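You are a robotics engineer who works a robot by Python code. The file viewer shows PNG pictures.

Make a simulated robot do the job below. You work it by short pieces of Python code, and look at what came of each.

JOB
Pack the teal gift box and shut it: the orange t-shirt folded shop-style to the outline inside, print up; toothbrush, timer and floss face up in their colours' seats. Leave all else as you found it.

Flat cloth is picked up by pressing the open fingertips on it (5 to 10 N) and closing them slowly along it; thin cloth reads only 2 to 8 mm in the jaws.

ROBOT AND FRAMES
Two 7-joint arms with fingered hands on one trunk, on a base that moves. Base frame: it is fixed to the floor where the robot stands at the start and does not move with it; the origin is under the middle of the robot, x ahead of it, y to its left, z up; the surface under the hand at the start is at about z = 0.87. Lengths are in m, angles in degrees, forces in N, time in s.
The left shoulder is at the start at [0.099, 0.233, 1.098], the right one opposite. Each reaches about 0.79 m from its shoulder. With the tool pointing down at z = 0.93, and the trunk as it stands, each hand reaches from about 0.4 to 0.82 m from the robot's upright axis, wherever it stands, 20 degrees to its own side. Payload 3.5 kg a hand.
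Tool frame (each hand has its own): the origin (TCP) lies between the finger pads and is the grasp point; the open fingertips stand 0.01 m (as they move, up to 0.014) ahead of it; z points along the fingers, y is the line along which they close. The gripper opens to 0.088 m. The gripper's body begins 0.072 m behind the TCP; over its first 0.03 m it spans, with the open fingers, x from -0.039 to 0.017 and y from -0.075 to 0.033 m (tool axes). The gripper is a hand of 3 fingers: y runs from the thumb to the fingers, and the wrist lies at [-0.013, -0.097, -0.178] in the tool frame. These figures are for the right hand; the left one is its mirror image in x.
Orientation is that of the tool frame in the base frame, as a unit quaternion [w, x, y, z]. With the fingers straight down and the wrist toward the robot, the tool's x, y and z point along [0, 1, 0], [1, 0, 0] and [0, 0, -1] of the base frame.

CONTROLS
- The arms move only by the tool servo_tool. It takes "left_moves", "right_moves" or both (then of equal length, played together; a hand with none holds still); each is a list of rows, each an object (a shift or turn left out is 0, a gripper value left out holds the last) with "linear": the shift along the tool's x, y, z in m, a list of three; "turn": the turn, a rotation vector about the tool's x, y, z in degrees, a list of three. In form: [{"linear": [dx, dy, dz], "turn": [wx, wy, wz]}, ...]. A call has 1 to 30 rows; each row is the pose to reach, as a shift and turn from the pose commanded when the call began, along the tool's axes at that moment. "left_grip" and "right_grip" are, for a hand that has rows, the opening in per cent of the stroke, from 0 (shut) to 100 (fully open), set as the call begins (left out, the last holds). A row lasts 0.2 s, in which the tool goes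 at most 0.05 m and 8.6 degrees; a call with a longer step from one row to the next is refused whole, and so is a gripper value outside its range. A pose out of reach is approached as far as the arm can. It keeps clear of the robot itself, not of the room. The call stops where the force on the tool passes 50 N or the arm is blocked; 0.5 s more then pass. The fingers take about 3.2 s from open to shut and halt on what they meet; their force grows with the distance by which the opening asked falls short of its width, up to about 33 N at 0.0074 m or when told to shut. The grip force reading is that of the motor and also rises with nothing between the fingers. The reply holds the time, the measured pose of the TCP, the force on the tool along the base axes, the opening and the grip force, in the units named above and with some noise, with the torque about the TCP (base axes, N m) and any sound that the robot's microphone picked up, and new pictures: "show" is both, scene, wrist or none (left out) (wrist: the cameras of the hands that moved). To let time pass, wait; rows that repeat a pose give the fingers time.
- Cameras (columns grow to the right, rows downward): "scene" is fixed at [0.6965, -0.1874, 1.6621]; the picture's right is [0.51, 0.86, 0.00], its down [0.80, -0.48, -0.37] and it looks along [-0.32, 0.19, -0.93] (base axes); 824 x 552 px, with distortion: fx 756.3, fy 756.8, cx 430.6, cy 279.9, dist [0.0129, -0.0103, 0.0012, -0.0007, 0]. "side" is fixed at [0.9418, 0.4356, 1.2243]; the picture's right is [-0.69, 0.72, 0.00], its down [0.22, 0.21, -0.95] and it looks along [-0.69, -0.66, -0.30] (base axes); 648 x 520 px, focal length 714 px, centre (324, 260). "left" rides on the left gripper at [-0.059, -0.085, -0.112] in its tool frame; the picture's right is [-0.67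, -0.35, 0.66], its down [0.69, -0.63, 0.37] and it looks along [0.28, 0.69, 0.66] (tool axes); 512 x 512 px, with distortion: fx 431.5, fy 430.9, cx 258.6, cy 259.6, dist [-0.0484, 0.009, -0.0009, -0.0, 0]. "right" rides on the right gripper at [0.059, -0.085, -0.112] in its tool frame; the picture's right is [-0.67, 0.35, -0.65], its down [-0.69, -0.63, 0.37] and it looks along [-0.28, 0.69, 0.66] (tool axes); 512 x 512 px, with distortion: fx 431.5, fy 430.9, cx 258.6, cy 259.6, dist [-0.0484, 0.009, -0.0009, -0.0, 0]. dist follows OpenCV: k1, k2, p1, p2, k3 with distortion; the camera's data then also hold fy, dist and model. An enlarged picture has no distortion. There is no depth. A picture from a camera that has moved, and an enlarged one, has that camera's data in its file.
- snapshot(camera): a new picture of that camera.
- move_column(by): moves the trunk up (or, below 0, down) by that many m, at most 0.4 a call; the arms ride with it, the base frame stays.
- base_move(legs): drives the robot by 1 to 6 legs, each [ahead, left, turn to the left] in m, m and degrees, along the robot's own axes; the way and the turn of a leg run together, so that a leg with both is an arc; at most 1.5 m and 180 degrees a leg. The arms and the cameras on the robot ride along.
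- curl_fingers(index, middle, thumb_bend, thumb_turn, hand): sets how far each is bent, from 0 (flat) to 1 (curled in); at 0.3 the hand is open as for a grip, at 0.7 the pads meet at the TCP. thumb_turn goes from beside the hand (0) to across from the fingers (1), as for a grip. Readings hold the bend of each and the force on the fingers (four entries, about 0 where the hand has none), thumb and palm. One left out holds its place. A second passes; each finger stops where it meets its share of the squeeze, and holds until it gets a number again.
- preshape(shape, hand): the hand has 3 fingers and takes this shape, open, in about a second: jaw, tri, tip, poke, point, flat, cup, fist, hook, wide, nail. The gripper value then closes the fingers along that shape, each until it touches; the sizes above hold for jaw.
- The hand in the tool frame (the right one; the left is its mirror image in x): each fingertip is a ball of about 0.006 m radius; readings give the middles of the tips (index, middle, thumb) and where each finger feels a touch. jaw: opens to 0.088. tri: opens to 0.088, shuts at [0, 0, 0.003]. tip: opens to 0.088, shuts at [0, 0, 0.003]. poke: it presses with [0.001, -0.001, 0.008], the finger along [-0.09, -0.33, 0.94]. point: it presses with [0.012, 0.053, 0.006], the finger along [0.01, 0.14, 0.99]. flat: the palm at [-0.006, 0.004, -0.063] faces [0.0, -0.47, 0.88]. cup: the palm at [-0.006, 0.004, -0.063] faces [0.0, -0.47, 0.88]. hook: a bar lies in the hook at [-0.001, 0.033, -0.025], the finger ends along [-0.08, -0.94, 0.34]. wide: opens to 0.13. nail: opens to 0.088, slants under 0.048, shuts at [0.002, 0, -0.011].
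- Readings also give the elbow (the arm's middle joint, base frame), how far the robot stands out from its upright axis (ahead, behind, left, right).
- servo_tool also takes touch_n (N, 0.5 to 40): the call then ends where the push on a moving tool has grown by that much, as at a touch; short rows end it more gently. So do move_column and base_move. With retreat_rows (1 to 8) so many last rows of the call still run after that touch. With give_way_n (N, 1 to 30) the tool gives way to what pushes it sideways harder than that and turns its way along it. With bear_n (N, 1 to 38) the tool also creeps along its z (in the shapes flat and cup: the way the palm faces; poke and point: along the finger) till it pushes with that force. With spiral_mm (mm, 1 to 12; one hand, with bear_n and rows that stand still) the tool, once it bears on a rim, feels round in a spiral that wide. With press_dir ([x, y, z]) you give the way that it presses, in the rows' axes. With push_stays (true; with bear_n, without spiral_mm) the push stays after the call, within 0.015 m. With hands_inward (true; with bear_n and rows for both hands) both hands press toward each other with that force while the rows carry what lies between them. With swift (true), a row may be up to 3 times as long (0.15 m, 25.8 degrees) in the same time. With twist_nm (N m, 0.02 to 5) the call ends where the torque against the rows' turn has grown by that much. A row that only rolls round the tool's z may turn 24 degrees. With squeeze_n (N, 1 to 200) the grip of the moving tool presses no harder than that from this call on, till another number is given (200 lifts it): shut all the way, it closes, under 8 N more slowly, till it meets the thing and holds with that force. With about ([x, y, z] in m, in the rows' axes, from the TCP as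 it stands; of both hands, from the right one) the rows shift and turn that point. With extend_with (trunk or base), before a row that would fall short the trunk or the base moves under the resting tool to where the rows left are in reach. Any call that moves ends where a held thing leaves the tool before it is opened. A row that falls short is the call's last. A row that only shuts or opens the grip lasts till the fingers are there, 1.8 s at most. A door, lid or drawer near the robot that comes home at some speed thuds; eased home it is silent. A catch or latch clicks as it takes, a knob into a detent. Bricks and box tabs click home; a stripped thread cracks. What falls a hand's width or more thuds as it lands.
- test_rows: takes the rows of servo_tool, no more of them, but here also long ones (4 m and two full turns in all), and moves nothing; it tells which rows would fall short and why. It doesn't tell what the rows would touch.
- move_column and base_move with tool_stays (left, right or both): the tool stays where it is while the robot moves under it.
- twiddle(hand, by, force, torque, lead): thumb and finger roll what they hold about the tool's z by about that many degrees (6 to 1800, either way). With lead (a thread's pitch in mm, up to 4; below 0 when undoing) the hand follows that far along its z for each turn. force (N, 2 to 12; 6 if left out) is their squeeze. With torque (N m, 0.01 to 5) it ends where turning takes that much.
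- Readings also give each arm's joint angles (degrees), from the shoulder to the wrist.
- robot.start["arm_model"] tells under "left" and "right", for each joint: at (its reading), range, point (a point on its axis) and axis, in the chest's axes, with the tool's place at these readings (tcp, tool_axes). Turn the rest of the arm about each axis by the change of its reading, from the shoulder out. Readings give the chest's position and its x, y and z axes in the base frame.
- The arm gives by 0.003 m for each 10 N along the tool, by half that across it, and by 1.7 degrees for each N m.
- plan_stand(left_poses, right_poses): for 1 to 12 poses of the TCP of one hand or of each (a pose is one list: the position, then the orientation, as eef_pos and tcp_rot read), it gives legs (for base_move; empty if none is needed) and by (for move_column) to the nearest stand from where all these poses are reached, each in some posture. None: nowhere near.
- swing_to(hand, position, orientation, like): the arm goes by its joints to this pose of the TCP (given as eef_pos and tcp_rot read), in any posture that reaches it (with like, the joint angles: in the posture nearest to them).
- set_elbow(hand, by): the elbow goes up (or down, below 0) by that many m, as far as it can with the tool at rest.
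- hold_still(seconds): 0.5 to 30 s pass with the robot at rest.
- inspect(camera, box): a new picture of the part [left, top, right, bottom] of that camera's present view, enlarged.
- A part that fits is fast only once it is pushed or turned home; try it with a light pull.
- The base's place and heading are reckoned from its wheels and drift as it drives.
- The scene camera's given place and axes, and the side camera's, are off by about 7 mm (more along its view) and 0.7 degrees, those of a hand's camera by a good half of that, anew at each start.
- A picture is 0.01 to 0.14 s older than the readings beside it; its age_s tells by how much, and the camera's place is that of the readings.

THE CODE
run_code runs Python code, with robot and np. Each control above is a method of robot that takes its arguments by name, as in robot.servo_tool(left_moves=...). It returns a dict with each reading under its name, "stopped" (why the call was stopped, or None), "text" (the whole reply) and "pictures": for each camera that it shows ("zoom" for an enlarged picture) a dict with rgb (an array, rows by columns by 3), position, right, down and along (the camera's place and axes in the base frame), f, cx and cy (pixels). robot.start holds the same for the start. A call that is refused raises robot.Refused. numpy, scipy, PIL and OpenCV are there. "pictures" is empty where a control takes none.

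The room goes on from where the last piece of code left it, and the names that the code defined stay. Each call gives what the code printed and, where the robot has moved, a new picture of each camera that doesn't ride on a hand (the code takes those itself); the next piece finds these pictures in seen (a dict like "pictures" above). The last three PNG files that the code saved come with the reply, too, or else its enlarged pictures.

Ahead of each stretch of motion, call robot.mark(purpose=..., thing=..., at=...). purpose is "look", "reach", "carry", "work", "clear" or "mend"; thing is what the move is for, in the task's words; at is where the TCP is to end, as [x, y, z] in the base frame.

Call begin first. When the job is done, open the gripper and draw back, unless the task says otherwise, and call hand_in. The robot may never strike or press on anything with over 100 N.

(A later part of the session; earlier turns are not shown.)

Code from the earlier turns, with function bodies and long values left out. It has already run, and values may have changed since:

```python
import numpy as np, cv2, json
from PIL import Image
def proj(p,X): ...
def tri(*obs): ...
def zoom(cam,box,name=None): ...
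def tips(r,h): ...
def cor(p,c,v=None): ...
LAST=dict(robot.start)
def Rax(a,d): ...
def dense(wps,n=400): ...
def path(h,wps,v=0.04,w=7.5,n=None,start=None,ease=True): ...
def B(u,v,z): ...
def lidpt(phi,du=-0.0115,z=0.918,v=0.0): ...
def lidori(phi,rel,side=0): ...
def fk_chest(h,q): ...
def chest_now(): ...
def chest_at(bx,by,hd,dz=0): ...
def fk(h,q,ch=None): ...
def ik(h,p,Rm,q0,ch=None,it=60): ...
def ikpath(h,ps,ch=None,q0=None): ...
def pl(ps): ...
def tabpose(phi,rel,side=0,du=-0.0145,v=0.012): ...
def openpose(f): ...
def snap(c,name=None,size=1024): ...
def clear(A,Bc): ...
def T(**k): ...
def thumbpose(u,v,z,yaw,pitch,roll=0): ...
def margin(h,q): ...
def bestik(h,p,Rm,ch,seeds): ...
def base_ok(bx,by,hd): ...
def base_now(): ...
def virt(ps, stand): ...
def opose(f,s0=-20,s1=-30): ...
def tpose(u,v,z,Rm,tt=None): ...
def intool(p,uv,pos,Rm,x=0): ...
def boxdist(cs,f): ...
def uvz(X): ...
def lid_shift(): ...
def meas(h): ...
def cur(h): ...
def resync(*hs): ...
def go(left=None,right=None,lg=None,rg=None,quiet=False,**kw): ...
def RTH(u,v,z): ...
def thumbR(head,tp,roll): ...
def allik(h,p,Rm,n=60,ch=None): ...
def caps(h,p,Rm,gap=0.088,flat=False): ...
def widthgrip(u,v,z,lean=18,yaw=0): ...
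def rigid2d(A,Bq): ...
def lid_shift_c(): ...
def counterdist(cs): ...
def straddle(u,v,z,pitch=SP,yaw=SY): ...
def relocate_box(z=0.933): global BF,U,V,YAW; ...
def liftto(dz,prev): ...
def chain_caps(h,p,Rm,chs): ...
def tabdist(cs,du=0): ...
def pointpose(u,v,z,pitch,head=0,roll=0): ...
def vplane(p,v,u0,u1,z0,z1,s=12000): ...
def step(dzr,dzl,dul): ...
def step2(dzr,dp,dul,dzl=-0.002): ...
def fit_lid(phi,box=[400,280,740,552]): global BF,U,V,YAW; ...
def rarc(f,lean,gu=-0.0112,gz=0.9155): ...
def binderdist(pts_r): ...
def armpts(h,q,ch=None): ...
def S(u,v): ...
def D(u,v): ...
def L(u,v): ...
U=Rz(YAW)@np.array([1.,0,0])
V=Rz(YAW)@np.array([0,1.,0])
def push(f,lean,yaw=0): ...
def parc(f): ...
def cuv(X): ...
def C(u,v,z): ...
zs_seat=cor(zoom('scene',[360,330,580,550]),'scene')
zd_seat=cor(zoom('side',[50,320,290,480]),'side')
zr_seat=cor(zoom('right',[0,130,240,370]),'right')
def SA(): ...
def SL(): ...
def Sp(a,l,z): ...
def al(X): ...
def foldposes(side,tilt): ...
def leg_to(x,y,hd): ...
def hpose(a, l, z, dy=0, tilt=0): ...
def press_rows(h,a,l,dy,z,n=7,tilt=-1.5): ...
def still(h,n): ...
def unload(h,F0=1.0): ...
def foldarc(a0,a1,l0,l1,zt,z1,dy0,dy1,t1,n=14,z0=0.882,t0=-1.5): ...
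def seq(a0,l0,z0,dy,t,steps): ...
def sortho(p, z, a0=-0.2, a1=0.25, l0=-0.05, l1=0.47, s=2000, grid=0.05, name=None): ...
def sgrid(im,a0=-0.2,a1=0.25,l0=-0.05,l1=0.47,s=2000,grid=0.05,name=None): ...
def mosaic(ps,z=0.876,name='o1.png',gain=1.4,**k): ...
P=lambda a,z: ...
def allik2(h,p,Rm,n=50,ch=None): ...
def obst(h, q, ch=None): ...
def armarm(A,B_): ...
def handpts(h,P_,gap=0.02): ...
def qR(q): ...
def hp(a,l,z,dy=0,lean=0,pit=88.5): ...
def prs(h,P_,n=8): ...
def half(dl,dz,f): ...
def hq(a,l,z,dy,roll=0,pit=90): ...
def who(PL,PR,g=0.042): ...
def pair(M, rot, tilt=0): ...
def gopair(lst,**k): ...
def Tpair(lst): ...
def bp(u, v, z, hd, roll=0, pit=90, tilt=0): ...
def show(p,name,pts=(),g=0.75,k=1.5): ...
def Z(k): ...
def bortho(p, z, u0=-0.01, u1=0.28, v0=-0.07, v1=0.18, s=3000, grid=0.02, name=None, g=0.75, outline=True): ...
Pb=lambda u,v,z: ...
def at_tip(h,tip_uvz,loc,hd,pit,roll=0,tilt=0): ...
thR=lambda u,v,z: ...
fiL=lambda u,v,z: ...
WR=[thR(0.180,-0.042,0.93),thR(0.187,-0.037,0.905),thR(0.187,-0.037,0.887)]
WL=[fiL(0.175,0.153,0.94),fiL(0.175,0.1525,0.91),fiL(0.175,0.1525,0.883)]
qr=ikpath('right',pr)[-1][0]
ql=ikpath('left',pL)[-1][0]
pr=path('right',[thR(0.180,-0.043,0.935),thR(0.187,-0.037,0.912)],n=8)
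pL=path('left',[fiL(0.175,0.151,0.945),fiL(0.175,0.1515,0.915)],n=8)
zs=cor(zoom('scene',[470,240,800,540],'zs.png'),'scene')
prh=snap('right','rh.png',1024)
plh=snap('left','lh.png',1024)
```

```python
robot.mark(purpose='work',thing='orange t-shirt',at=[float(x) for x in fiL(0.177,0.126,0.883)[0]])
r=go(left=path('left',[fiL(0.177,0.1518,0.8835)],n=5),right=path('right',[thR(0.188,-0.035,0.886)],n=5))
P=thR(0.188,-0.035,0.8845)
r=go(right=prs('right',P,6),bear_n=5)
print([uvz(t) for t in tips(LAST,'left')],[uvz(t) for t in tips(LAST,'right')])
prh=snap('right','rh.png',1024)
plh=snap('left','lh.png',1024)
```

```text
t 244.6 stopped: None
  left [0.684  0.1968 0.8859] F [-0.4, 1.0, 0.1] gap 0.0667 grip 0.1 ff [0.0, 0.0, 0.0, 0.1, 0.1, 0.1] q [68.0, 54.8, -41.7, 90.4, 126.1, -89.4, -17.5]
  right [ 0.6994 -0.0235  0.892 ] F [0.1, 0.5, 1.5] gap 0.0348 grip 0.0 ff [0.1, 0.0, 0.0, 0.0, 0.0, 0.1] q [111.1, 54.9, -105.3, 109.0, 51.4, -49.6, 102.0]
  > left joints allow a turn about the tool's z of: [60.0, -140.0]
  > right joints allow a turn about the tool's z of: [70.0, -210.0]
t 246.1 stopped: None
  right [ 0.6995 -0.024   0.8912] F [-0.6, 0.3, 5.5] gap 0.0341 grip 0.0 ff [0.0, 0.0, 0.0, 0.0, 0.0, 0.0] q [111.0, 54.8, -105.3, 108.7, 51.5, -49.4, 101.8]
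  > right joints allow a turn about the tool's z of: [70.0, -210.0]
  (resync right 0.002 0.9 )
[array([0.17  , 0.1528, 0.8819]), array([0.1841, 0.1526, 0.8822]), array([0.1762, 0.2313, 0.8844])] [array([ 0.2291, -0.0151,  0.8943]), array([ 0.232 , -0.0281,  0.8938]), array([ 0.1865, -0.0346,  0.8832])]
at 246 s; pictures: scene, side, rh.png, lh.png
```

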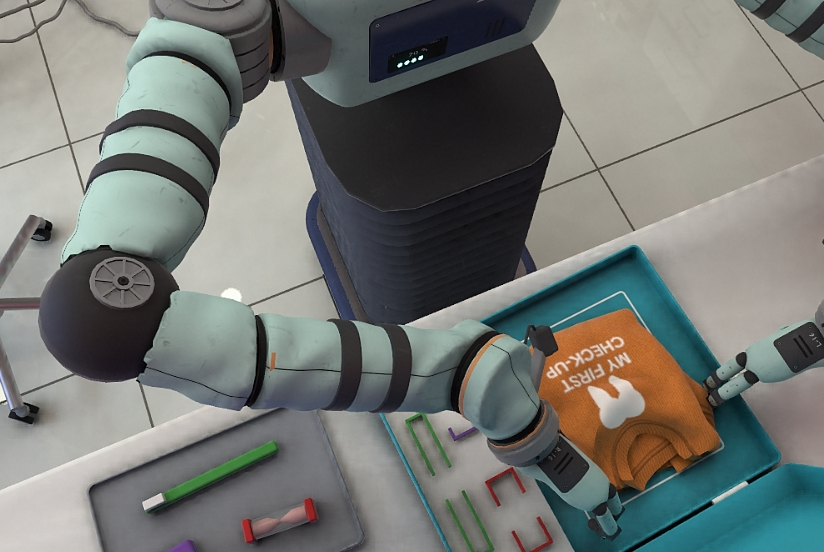

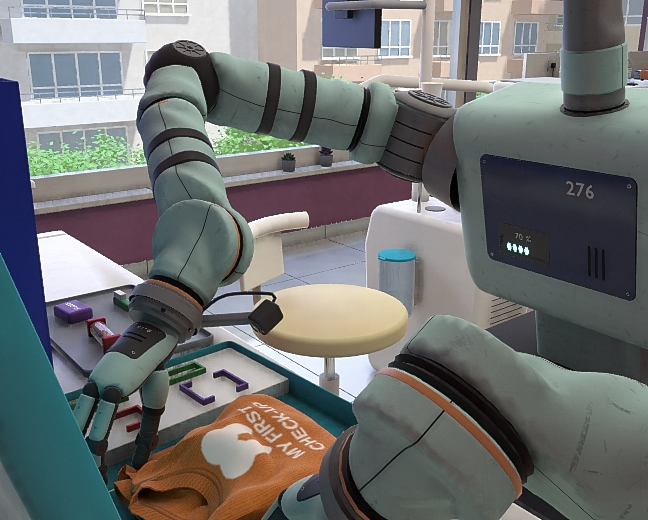

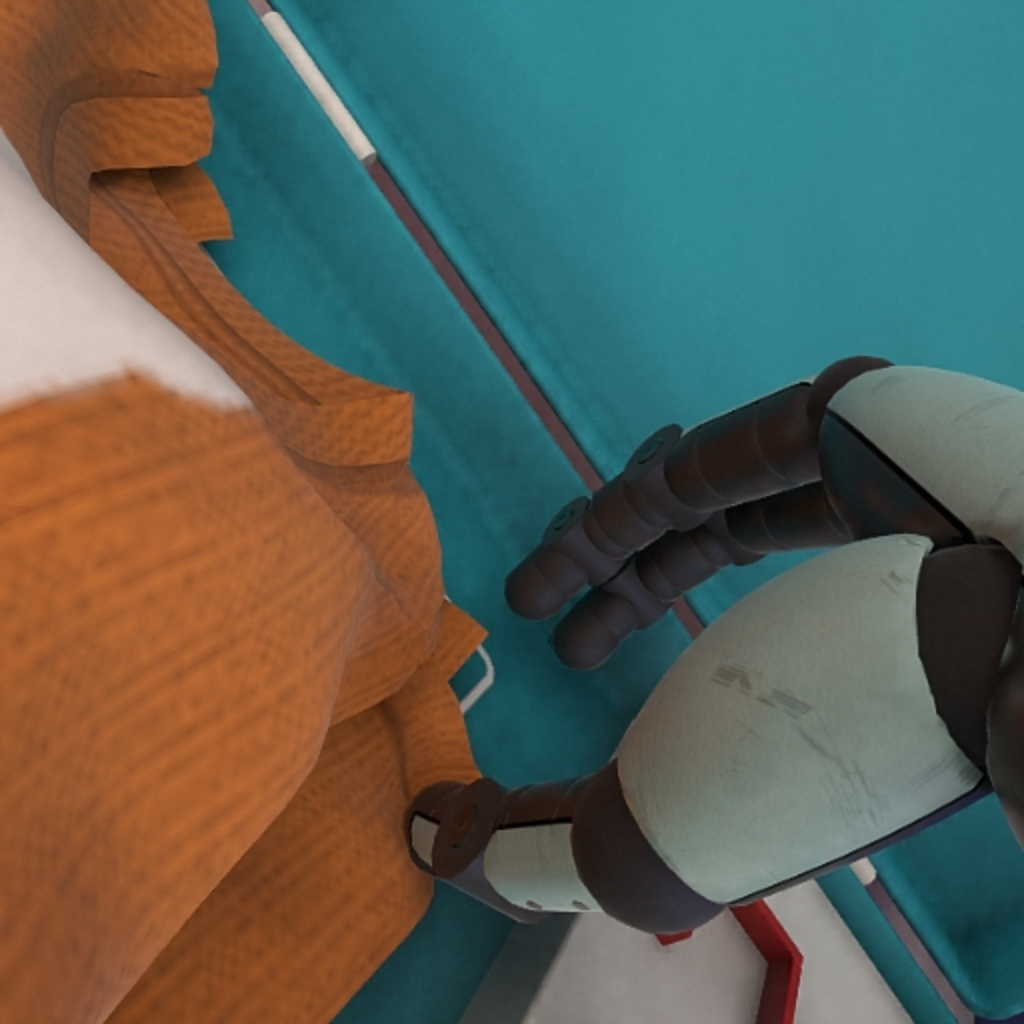

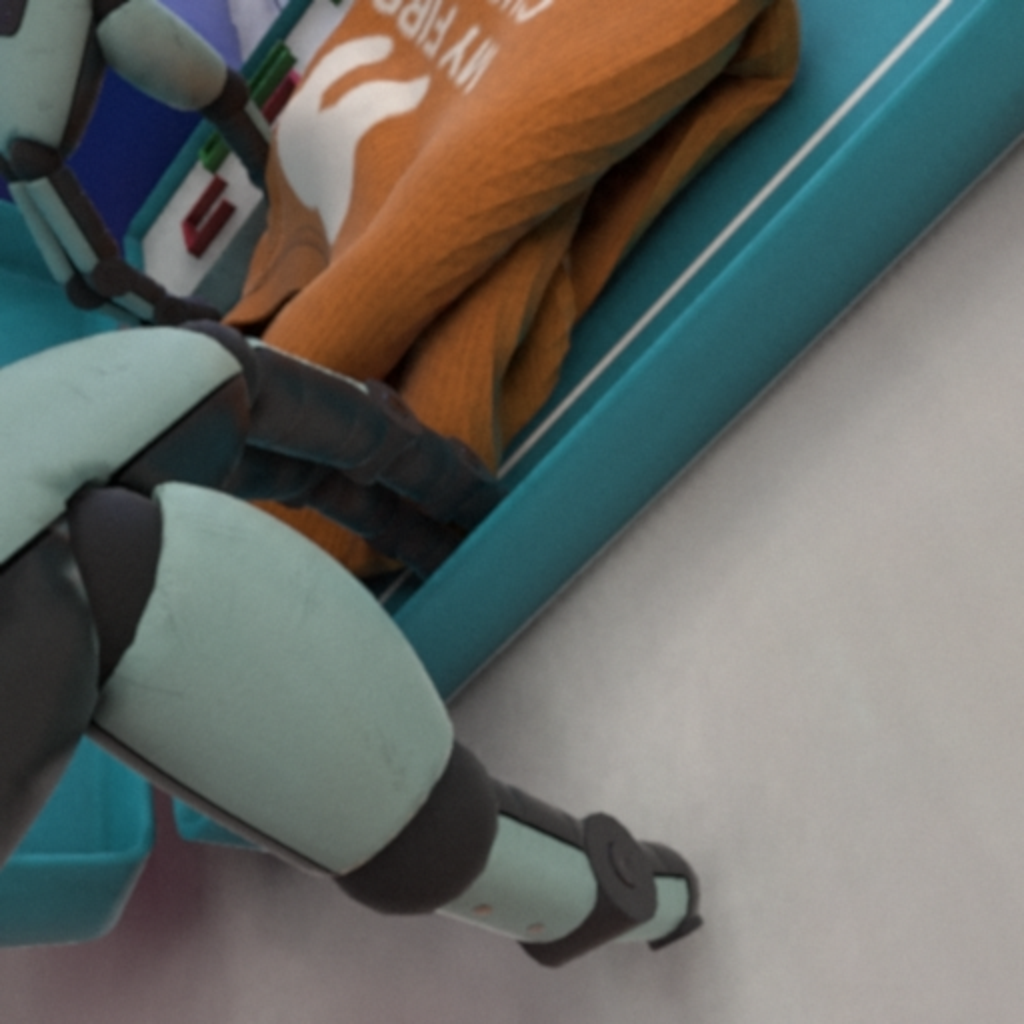

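```python
p,Rm=cur('right'); PRe=(p+0.019*V+0.004*U,Rm)
r=go(left=path('left',[fiL(0.177,0.124,0.8845)],n=7),right=path('right',[PRe],n=7))
print([uvz(t) for t in tips(LAST,'left')],[uvz(t) for t in tips(LAST,'right')])
zs=cor(zoom('scene',[470,240,800,540],None),'scene')
prh=snap('right','rh.png',1024)
plh=snap('left','lh.png',1024)
bortho(zs,0.885,name='o1.png');
```

```text
t 248.7 stopped: None
  left [0.6816 0.1687 0.8873] F [0.7, 1.9, -0.9] gap 0.0662 grip 0.1 ff [0.0, 0.0, 0.0, 0.1, 0.0, 0.0] q [70.2, 51.5, -43.3, 89.9, 123.7, -88.3, -14.8]
  right [ 0.7055 -0.0059  0.8905] F [0.1, -1.5, 1.4] gap 0.0359 grip 0.1 ff [0.0, 0.1, 0.1, 0.0, 0.0, 0.1] q [110.8, 51.6, -104.2, 106.7, 52.2, -50.8, 102.9]
  > left joints allow a turn about the tool's z of: [60.0, -130.0]
  > right joints allow a turn about the tool's z of: [70.0, -200.0]
[array([0.17  , 0.1247, 0.883 ]), array([0.1846, 0.1246, 0.884 ]), array([0.1762, 0.2032, 0.8855])] [array([0.2337, 0.0034, 0.8938]), array([ 0.2366, -0.0097,  0.8933]), array([ 0.1898, -0.0145,  0.8829])]
at 249 s; pictures: scene, side, rh.png, lh.png, o1.png
```

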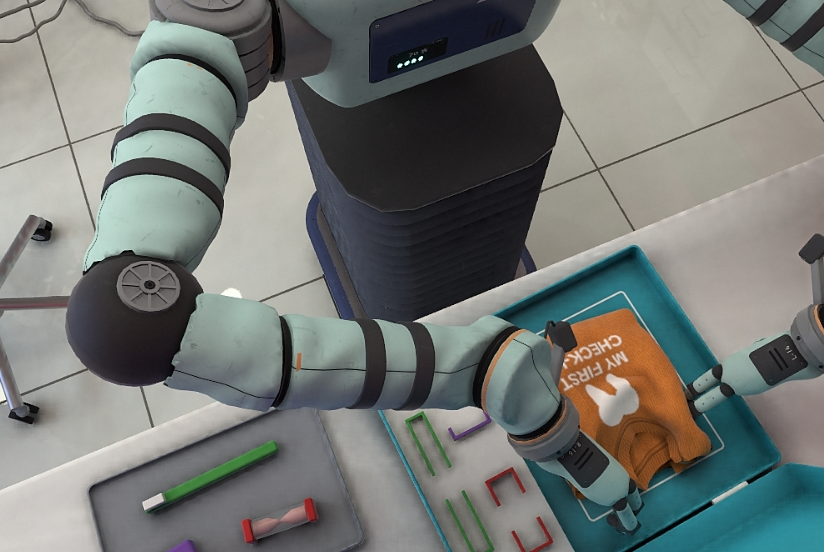

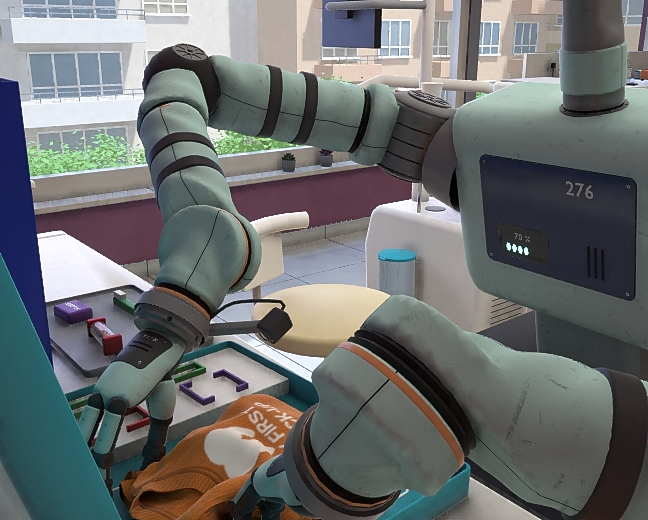

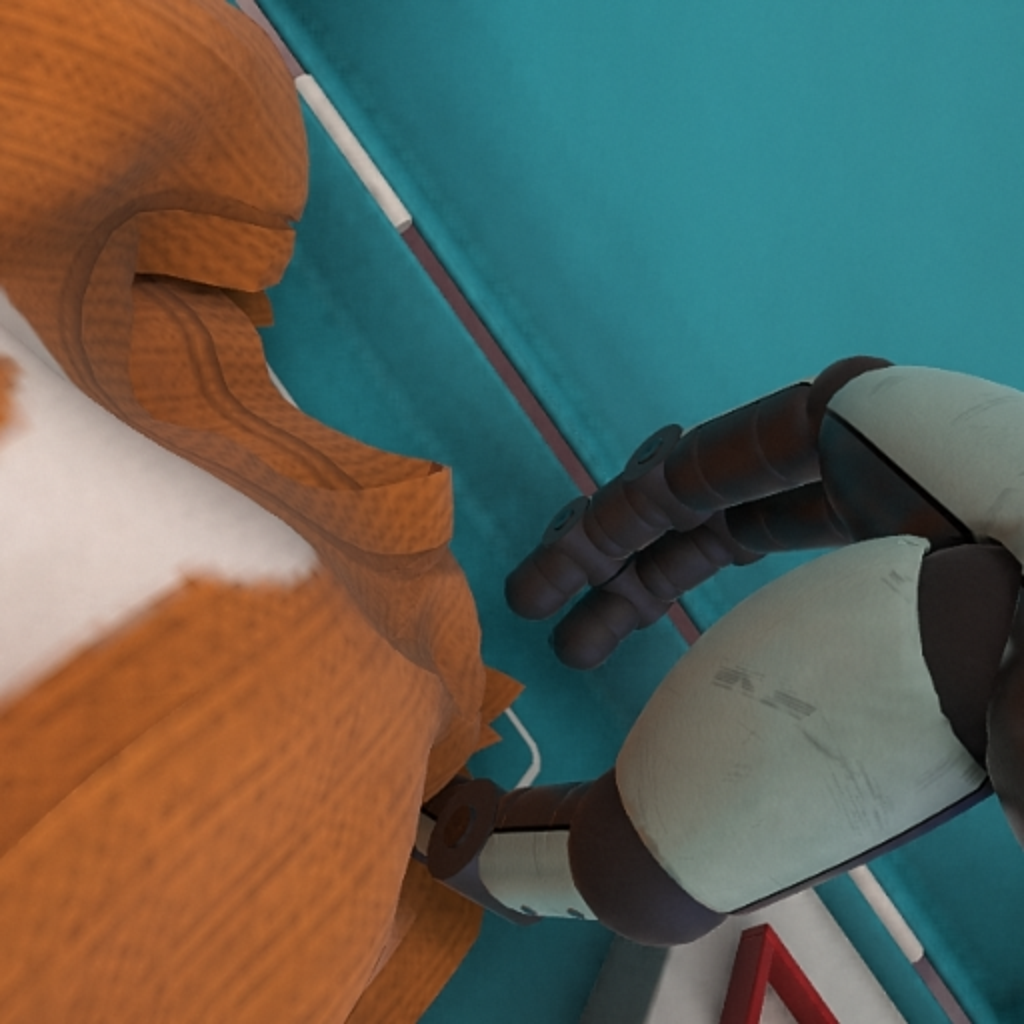

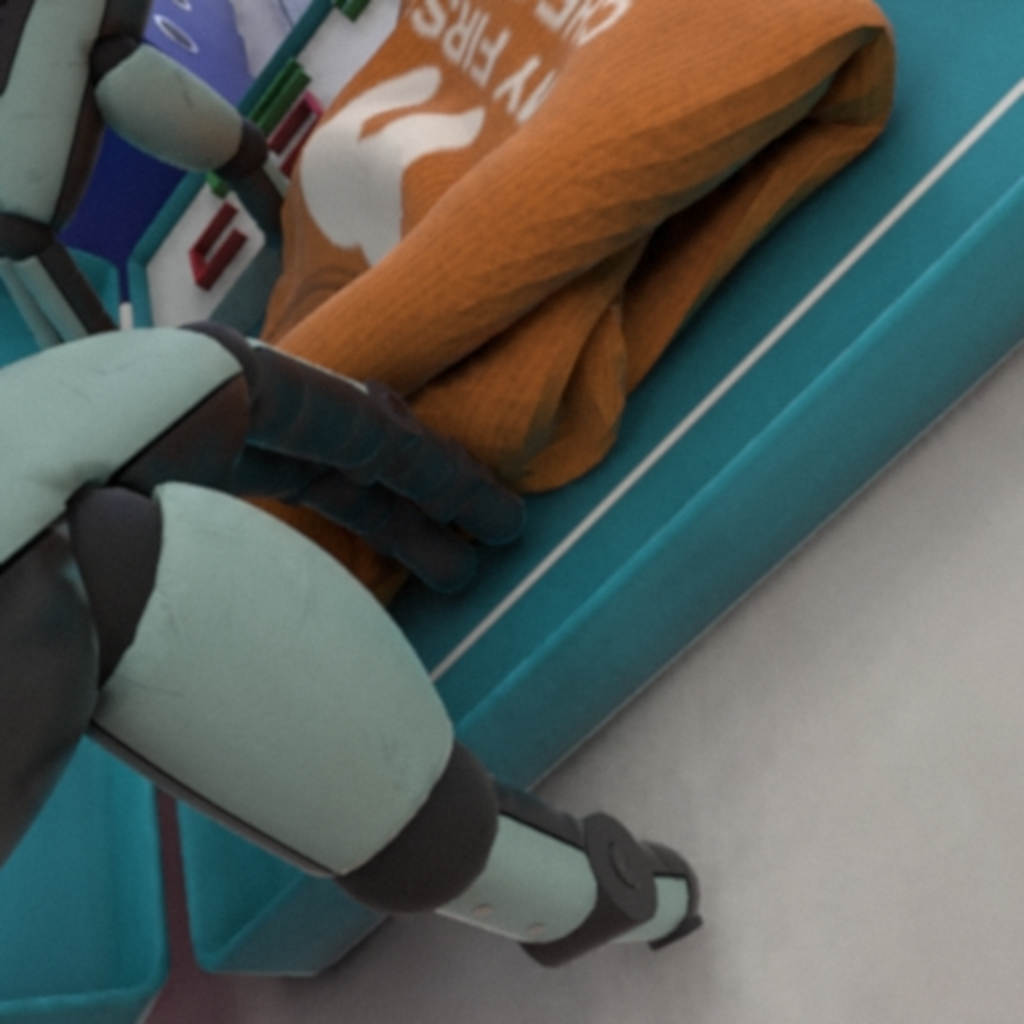

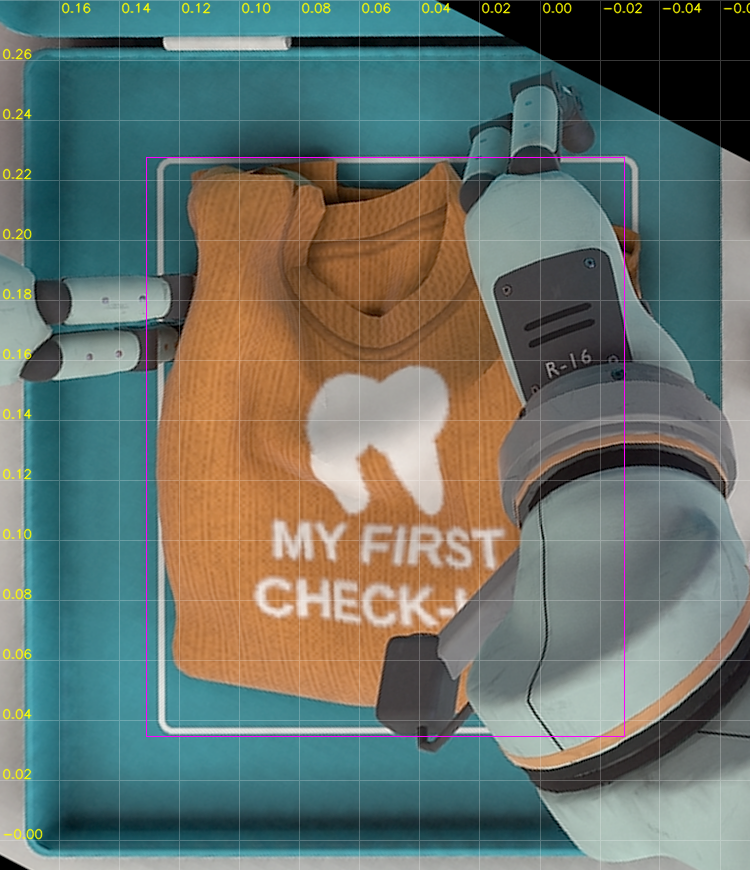

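```python
for n_ in ['zs_seat','zd_seat','zr_seat','ps1','pr1']:
    p=globals()[n_]; print(n_,p['rgb'].shape,p['position'],p['f'])
show(zs_seat,'a.png',k=1.6);show(zd_seat,'b.png',k=1.8);show(zr_seat,'c.png',k=2)
```

```text
zs_seat (549, 824, 3) [ 0.6895 -0.1895  1.6607] 1895.3
zd_seat (520, 648, 3) [0.9427 0.437  1.2241] 1928.7
zr_seat (512, 512, 3) [ 0.4023 -0.072   1.2307] 900.6
ps1 (552, 824, 3) [ 0.6895 -0.1895  1.6607] 756.3
pr1 (512, 512, 3) [ 0.4023 -0.072   1.2307] 431.5
at 249 s; pictures: a.png, b.png, c.png
```

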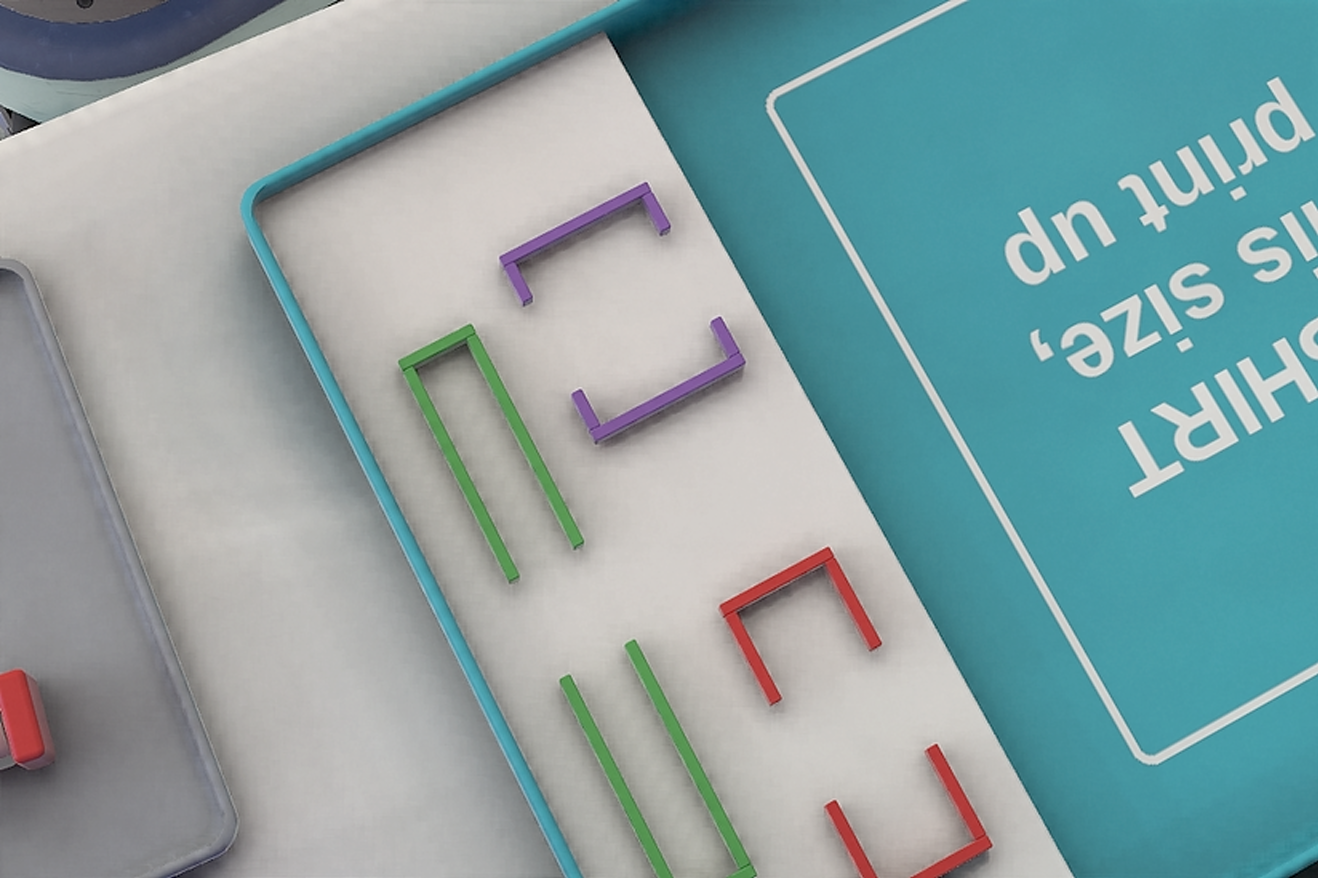

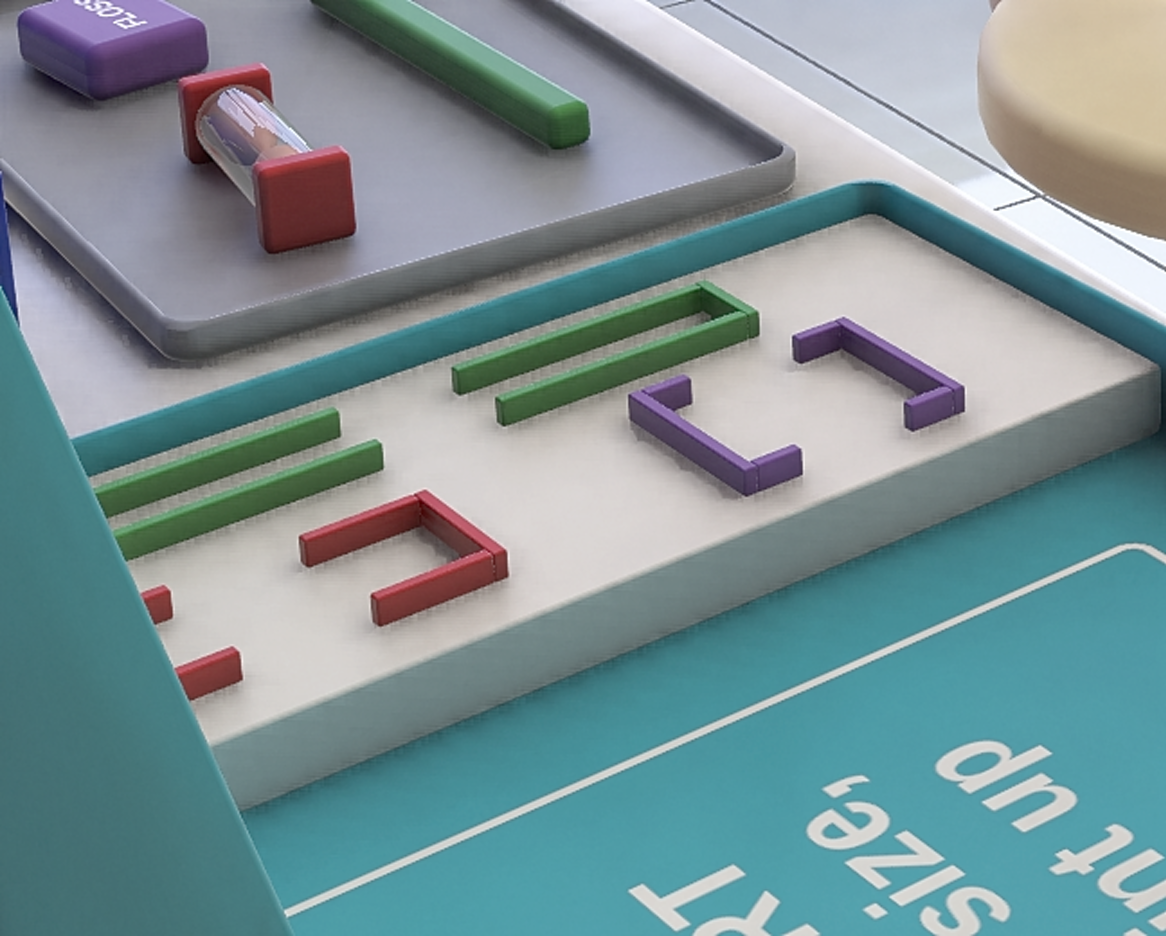

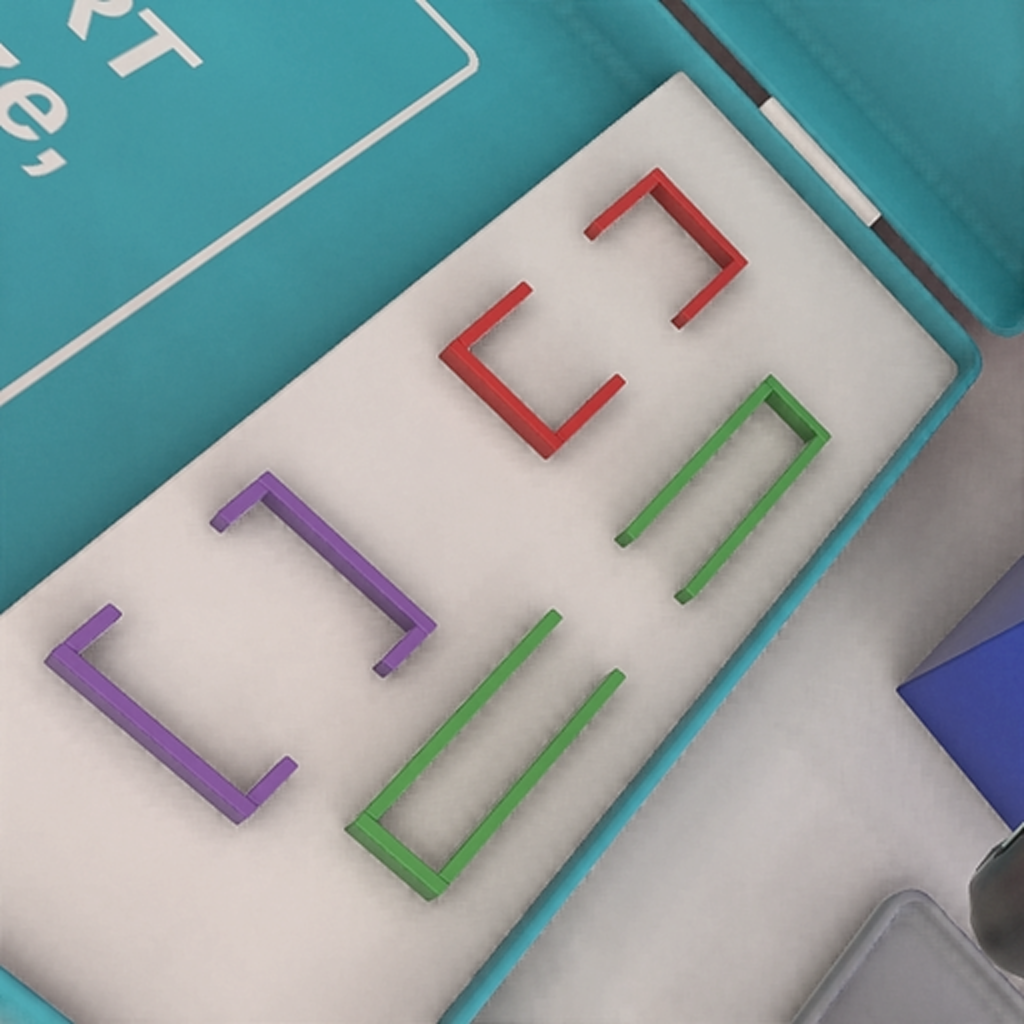

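```python
Za,Zb,Zc=Z(1.6),Z(1.8),Z(2)
pts={ # top of rail ends
'g_near_out':((514,577),(457,368),(618,674)),
'g_near_in':((578,542),(501,399),(555,614)),
'g_far_out':((566,679),(335,410),(684,595)),
'g_far_in':((631,644),(378,442),(625,538)),
'r_near_out':((775,699),(305,538),(619,379)),
'r_near_in':((875,645),(376,597),(526,286)),
'r_far_out':((832,804),(166,588),(679,320)),
'r_far_in':((934,748),(235,649),(591,232)),
'p_near_out':((526,298),(798,336),(291,761)),
'p_near_in':((663,227),(910,401),(114,608)),
'p_far_out':((578,393),(686,378),(382,666)),
'p_far_in':((717,321),(797,448),(218,521))}
for k_,(a,b,c) in pts.items():
    X,res=tri((zs_seat,Za(*a)),(zd_seat,Zb(*b)),(zr_seat,Zc(*c))); print(k_,uvz(X),res)
Image.fromarray(np.hstack([bortho(p,0.896,u0=0.0,u1=0.27,v0=-0.175,v1=-0.05,s=4000,grid=0.01,outline=False) for p in (zs_seat,zr_seat,zd_seat)])).save('o1.png')
```

```text
g_near_out [ 0.1178 -0.1487  0.8957] [0.0002 0.0003 0.0004]
g_near_in [ 0.1177 -0.1306  0.8957] [0.0001 0.0003 0.0004]
g_far_out [ 0.1447 -0.1486  0.8951] [0.0006 0.0003 0.0005]
g_far_in [ 0.1447 -0.1306  0.8951] [0.0006 0.0003 0.0005]
r_near_out [ 0.1727 -0.1054  0.8958] [0.0001 0.0004 0.0004]
r_near_in [ 0.1728 -0.0773  0.8957] [0.0002 0.0003 0.0003]
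r_far_out [ 0.1995 -0.1053  0.895 ] [0.0007 0.0005 0.0007]
r_far_in [ 0.1994 -0.0773  0.8949] [0.0009 0.0007 0.001 ]
p_near_out [ 0.0575 -0.1139  0.8958] [0.     0.0002 0.0002]
p_near_in [ 0.0573 -0.0739  0.8961] [0.0002 0.0001 0.0002]
p_far_out [ 0.0845 -0.1136  0.895 ] [0.0005 0.0004 0.0006]
p_far_in [ 0.0842 -0.0736  0.8949] [0.0007 0.0005 0.0007]
at 249 s; pictures: o1.png
```

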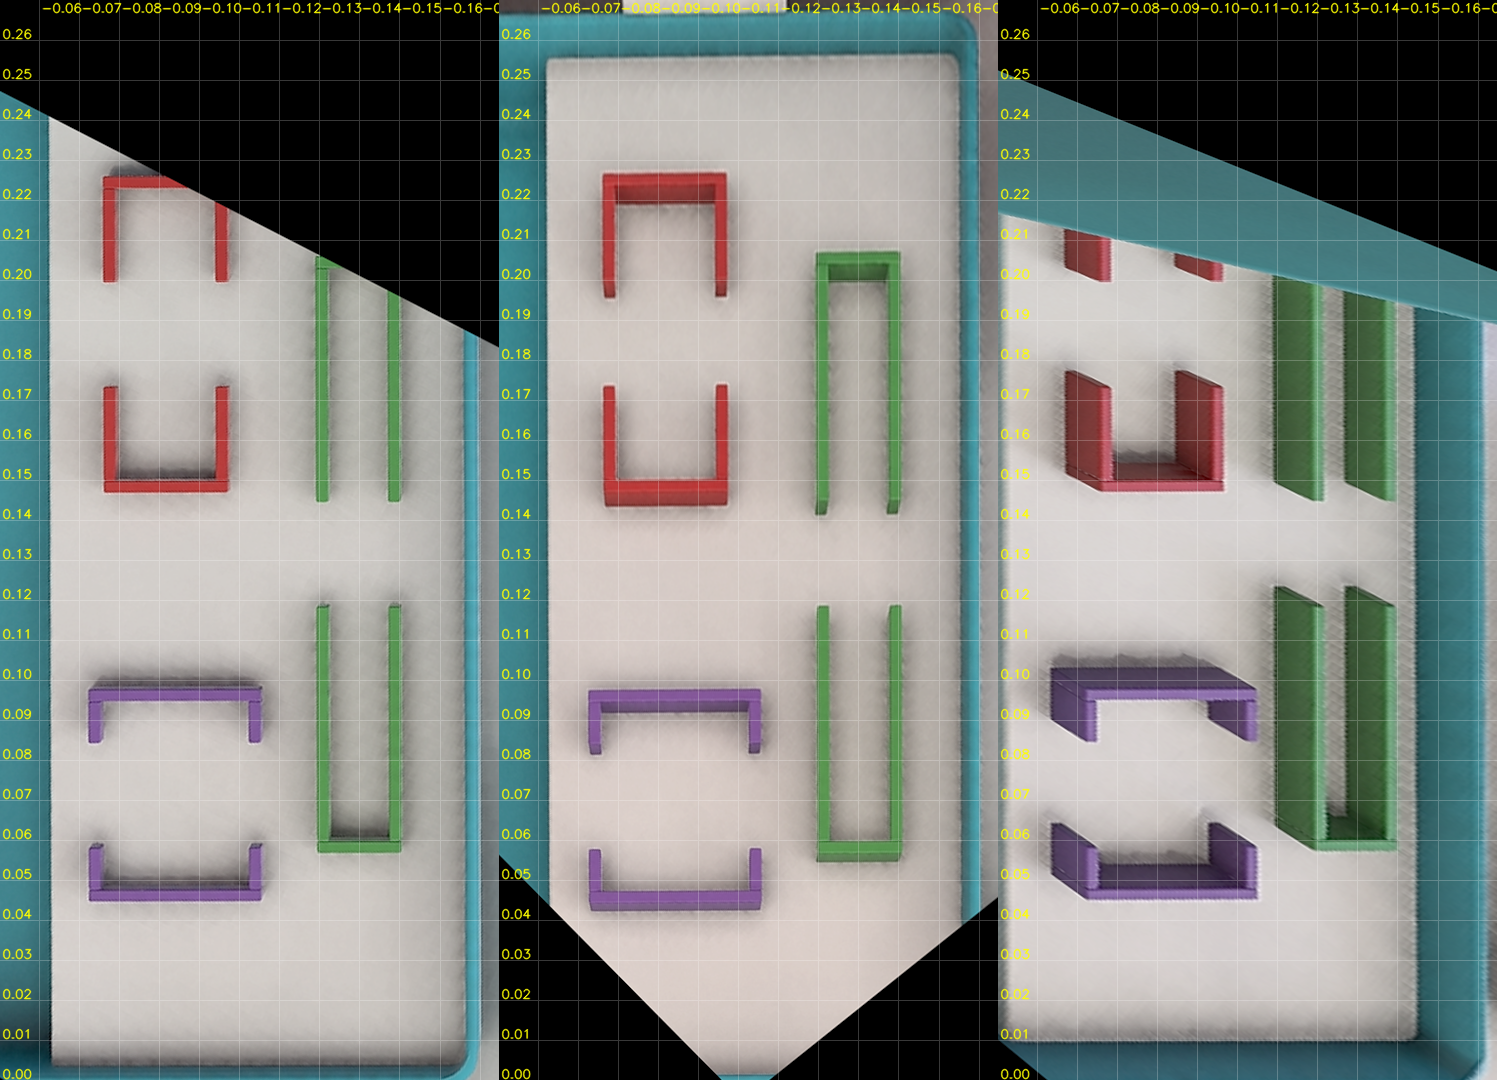

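```python
zt=cor(zoom('scene',[110,410,350,552],None),'scene')
zu=cor(zoom('side',[45,270,185,380],None),'side')
print(zt['rgb'].shape,zu['rgb'].shape)
show(zt,'a.png',k=1.7);show(zu,'b.png',k=2)
```

```text
(549, 824, 3) (520, 648, 3)
at 249 s; pictures: a.png, b.png
```

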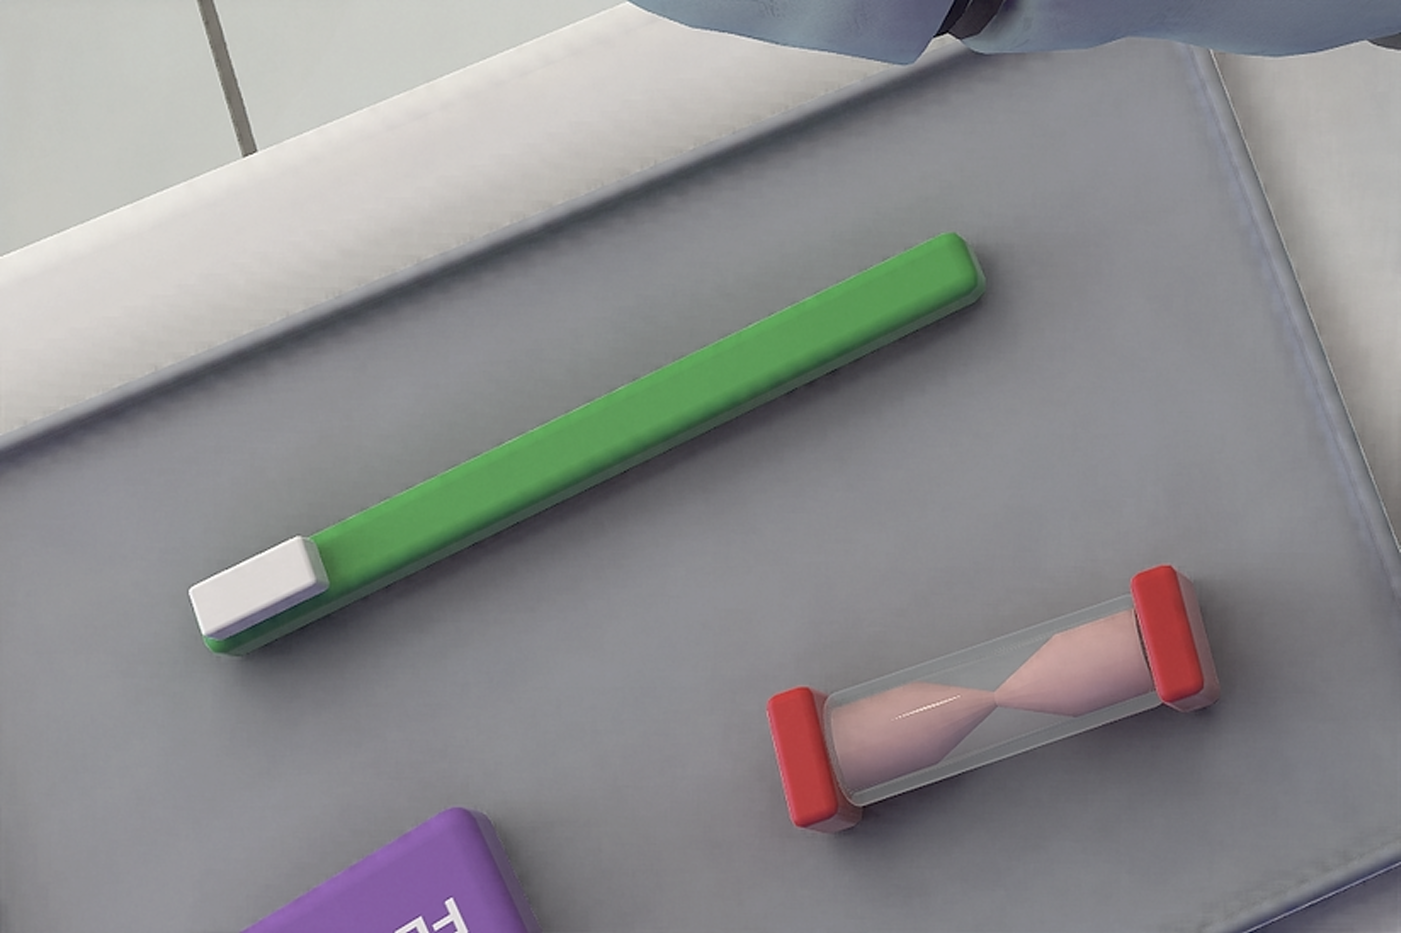

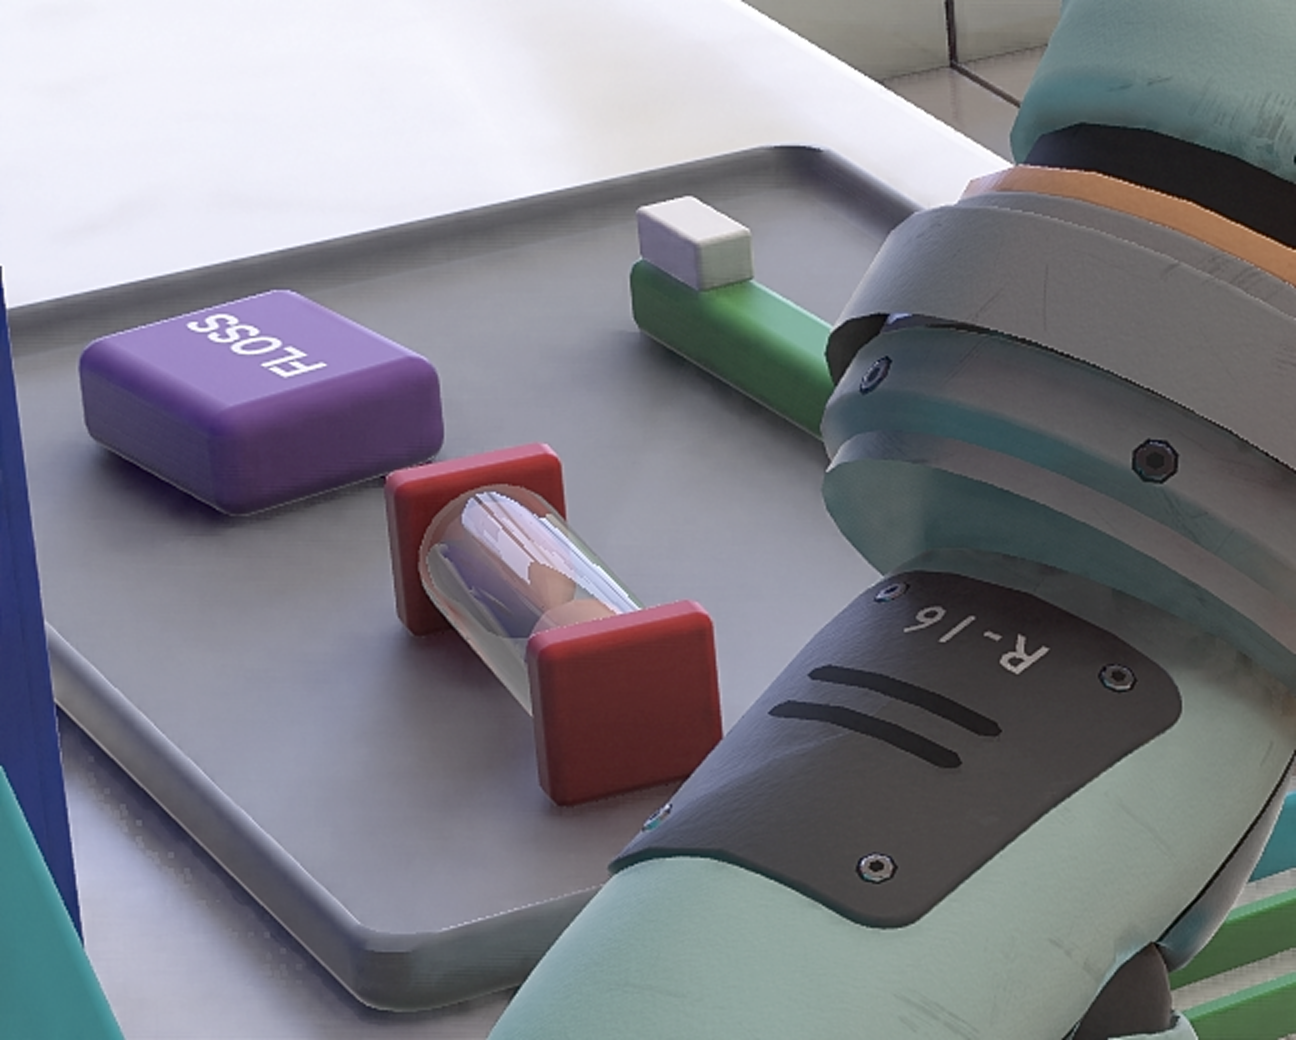

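```python
from scipy.optimize import least_squares
from scipy.spatial import ConvexHull
from skimage import measure as _m
```

```text
Traceback (most recent call last):
  File "code161", line 3, in <module>
    from skimage import measure as _m
ModuleNotFoundError: No module named 'skimage'
at 249 s; pictures: none, as the robot has not moved
```

```python
from scipy.optimize import least_squares
from scipy.spatial import ConvexHull
def score(p,col):
    x=cv2.GaussianBlur(p['rgb'].astype(np.float32),(0,0),0.7); R_,G_,B_=x[...,0],x[...,1],x[...,2]; s=x.sum(2)/3+12
    if col=='green': return np.minimum(G_-R_,(G_-B_)*1.6)/s
    if col=='red': return (R_-np.maximum(G_,B_))/s*0.55
    if col=='purple': return np.minimum((R_-G_)*1.6,B_-G_)/s
def contour(p,col,near,th=0.2,rad=None,k=3):
    sc=cv2.resize(score(p,col),None,fx=k,fy=k,interpolation=cv2.INTER_CUBIC); m=(sc>th).astype(np.uint8)
    cs,_=cv2.findContours(m,cv2.RETR_EXTERNAL,cv2.CHAIN_APPROX_NONE); out=[]
    for X in np.atleast_2d(near):
        c0=(proj(p,X)[0]+.5)*k-.5
        c=max([c for c in cs if len(c)>40*k],key=lambda c:cv2.pointPolygonTest(c,(float(c0[0]),float(c0[1])),True))
        out.append((c[::k*2,0,:]+.5)/k-.5)
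    c=np.vstack(out); H_,W_=p['rgb'].shape[:2]
    return c[(c[:,0]>2)&(c[:,1]>2)&(c[:,0]<W_-3)&(c[:,1]<H_-3)]
_g=np.array([[np.cos(a)*np.cos(e),np.sin(a)*np.cos(e),np.sin(e)] for a in np.linspace(0,np.pi/2,4) for e in np.linspace(0,np.pi/2,4)])
_sg=np.array([[a,b,c] for a in(-1,1) for b in(-1,1) for c in(-1,1)])
def rbox(c,Rm,dims,r): 
    P_=((np.array(dims)/2-r)+_g*r)[None]*_sg[:,None]; return np.array(c)+P_.reshape(-1,3)@Rm.T
def sdist(p,P_,c):
    h=ConvexHull(proj(p,P_)); e=h.equations; d=(c@e[:,:2].T+e[:,2]).max(1)
    return d*np.linalg.norm(P_.mean(0)-p['position'])/p['f']*1000
def overlay(p,Ps,cs=(),k=2,crop=None):
    im=np.clip(255*(p['rgb']/255.)**.75,0,255).astype(np.uint8); im=cv2.resize(im,None,fx=k,fy=k,interpolation=cv2.INTER_CUBIC)
    for P_ in Ps:
        uv=proj(p,P_); uv=uv[ConvexHull(uv).vertices]; cv2.polylines(im,[np.round(((uv+.5)*k-.5)*16).astype(np.int32)],True,(255,255,0),1,cv2.LINE_AA,4)
    for c in cs:
        for q_ in c: im[int(round((q_[1]+.5)*k-.5)),int(round((q_[0]+.5)*k-.5))]=(0,255,255)
    return im
RZ=lambda a: Rax(np.array([0,0,1.]),a)
# toothbrush
views=[zt,zd_seat,zu]; cs=[contour(p,'green',[0.488,-0.32,0.88] if p is not zu else [0.482,-0.365,0.88],0.2) for p in views]
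def res(x): 
    P_=rbox(x[:3],RZ(x[3]),x[4:7],x[7]); return np.concatenate([sdist(p,P_,c) for p,c in zip(views,cs)])
o=least_squares(res,[0.488,-0.322,0.878,82.7,0.14,0.012,0.011,0.003],loss='cauchy',f_scale=0.3,x_scale=[1e-3]*3+[1]+[1e-3]*4); TBx=o.x; print(TBx,np.median(abs(o.fun)))
Ptb=rbox(TBx[:3],RZ(TBx[3]),TBx[4:7],TBx[7])
# timer caps
views=[zt,zd_seat,zu]; cs2=[[contour(p,'red',X,0.25) for X in ([0.5655,-0.259,0.89],[0.552,-0.318,0.892])] for p in views]
def capsT(x):
    Rm=RZ(x[3]); return [rbox(np.array(x[:3])+s*Rm[:,0]*(x[4]-x[7])/2,Rm,(x[7],x[5],x[6]),0.0018) for s in (1,-1)]
def res(x):
    Ps=capsT(x); return np.concatenate([sdist(p,P_,c) for p,cc in zip(views,cs2) for P_,c in zip(Ps,cc)])
o=least_squares(res,[0.559,-0.289,0.883,77,0.07,0.022,0.022,0.007],loss='cauchy',f_scale=0.3,x_scale=[1e-3]*3+[1]+[1e-3]*4); TMx=o.x; print(TMx,np.median(abs(o.fun)))
views=[zt,zd_seat,zu]; cs3=[contour(p,'purple',[0.54,-0.385,0.885],0.2) for p in views]
def res(x): 
    P_=rbox(x[:3],RZ(x[3]),x[4:7],x[7]); return np.concatenate([sdist(p,P_,c) for p,c in zip(views,cs3)])
o=least_squares(res,[0.55,-0.39,0.88,86,0.044,0.034,0.016,0.004],loss='cauchy',f_scale=0.3,x_scale=[1e-3]*3+[1]+[1e-3]*4); FLx=o.x; print(FLx,np.median(abs(o.fun)))
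Pfl=rbox(FLx[:3],RZ(FLx[3]),FLx[4:7],FLx[7])
for i,(p,n_) in enumerate(zip(views,'abc')):
    Image.fromarray(overlay(p,[Ptb,Pfl]+capsT(TMx),[cs[i],cs3[i]]+cs2[i],k=1.7)).save(n_+'.png')
```

```text
[ 0.4837 -0.329   0.8783 84.6789  0.1403  0.0117  0.0083  0.0017] 0.17958279042954842
[ 0.5581 -0.2895  0.8834 76.8669  0.0683  0.0208  0.0207  0.006 ] 0.16750518929913571
[ 0.5438 -0.3937  0.8809 89.5554  0.0454  0.0339  0.015   0.0047] 0.34300650697611085
at 249 s; pictures: a.png, b.png, c.png
```

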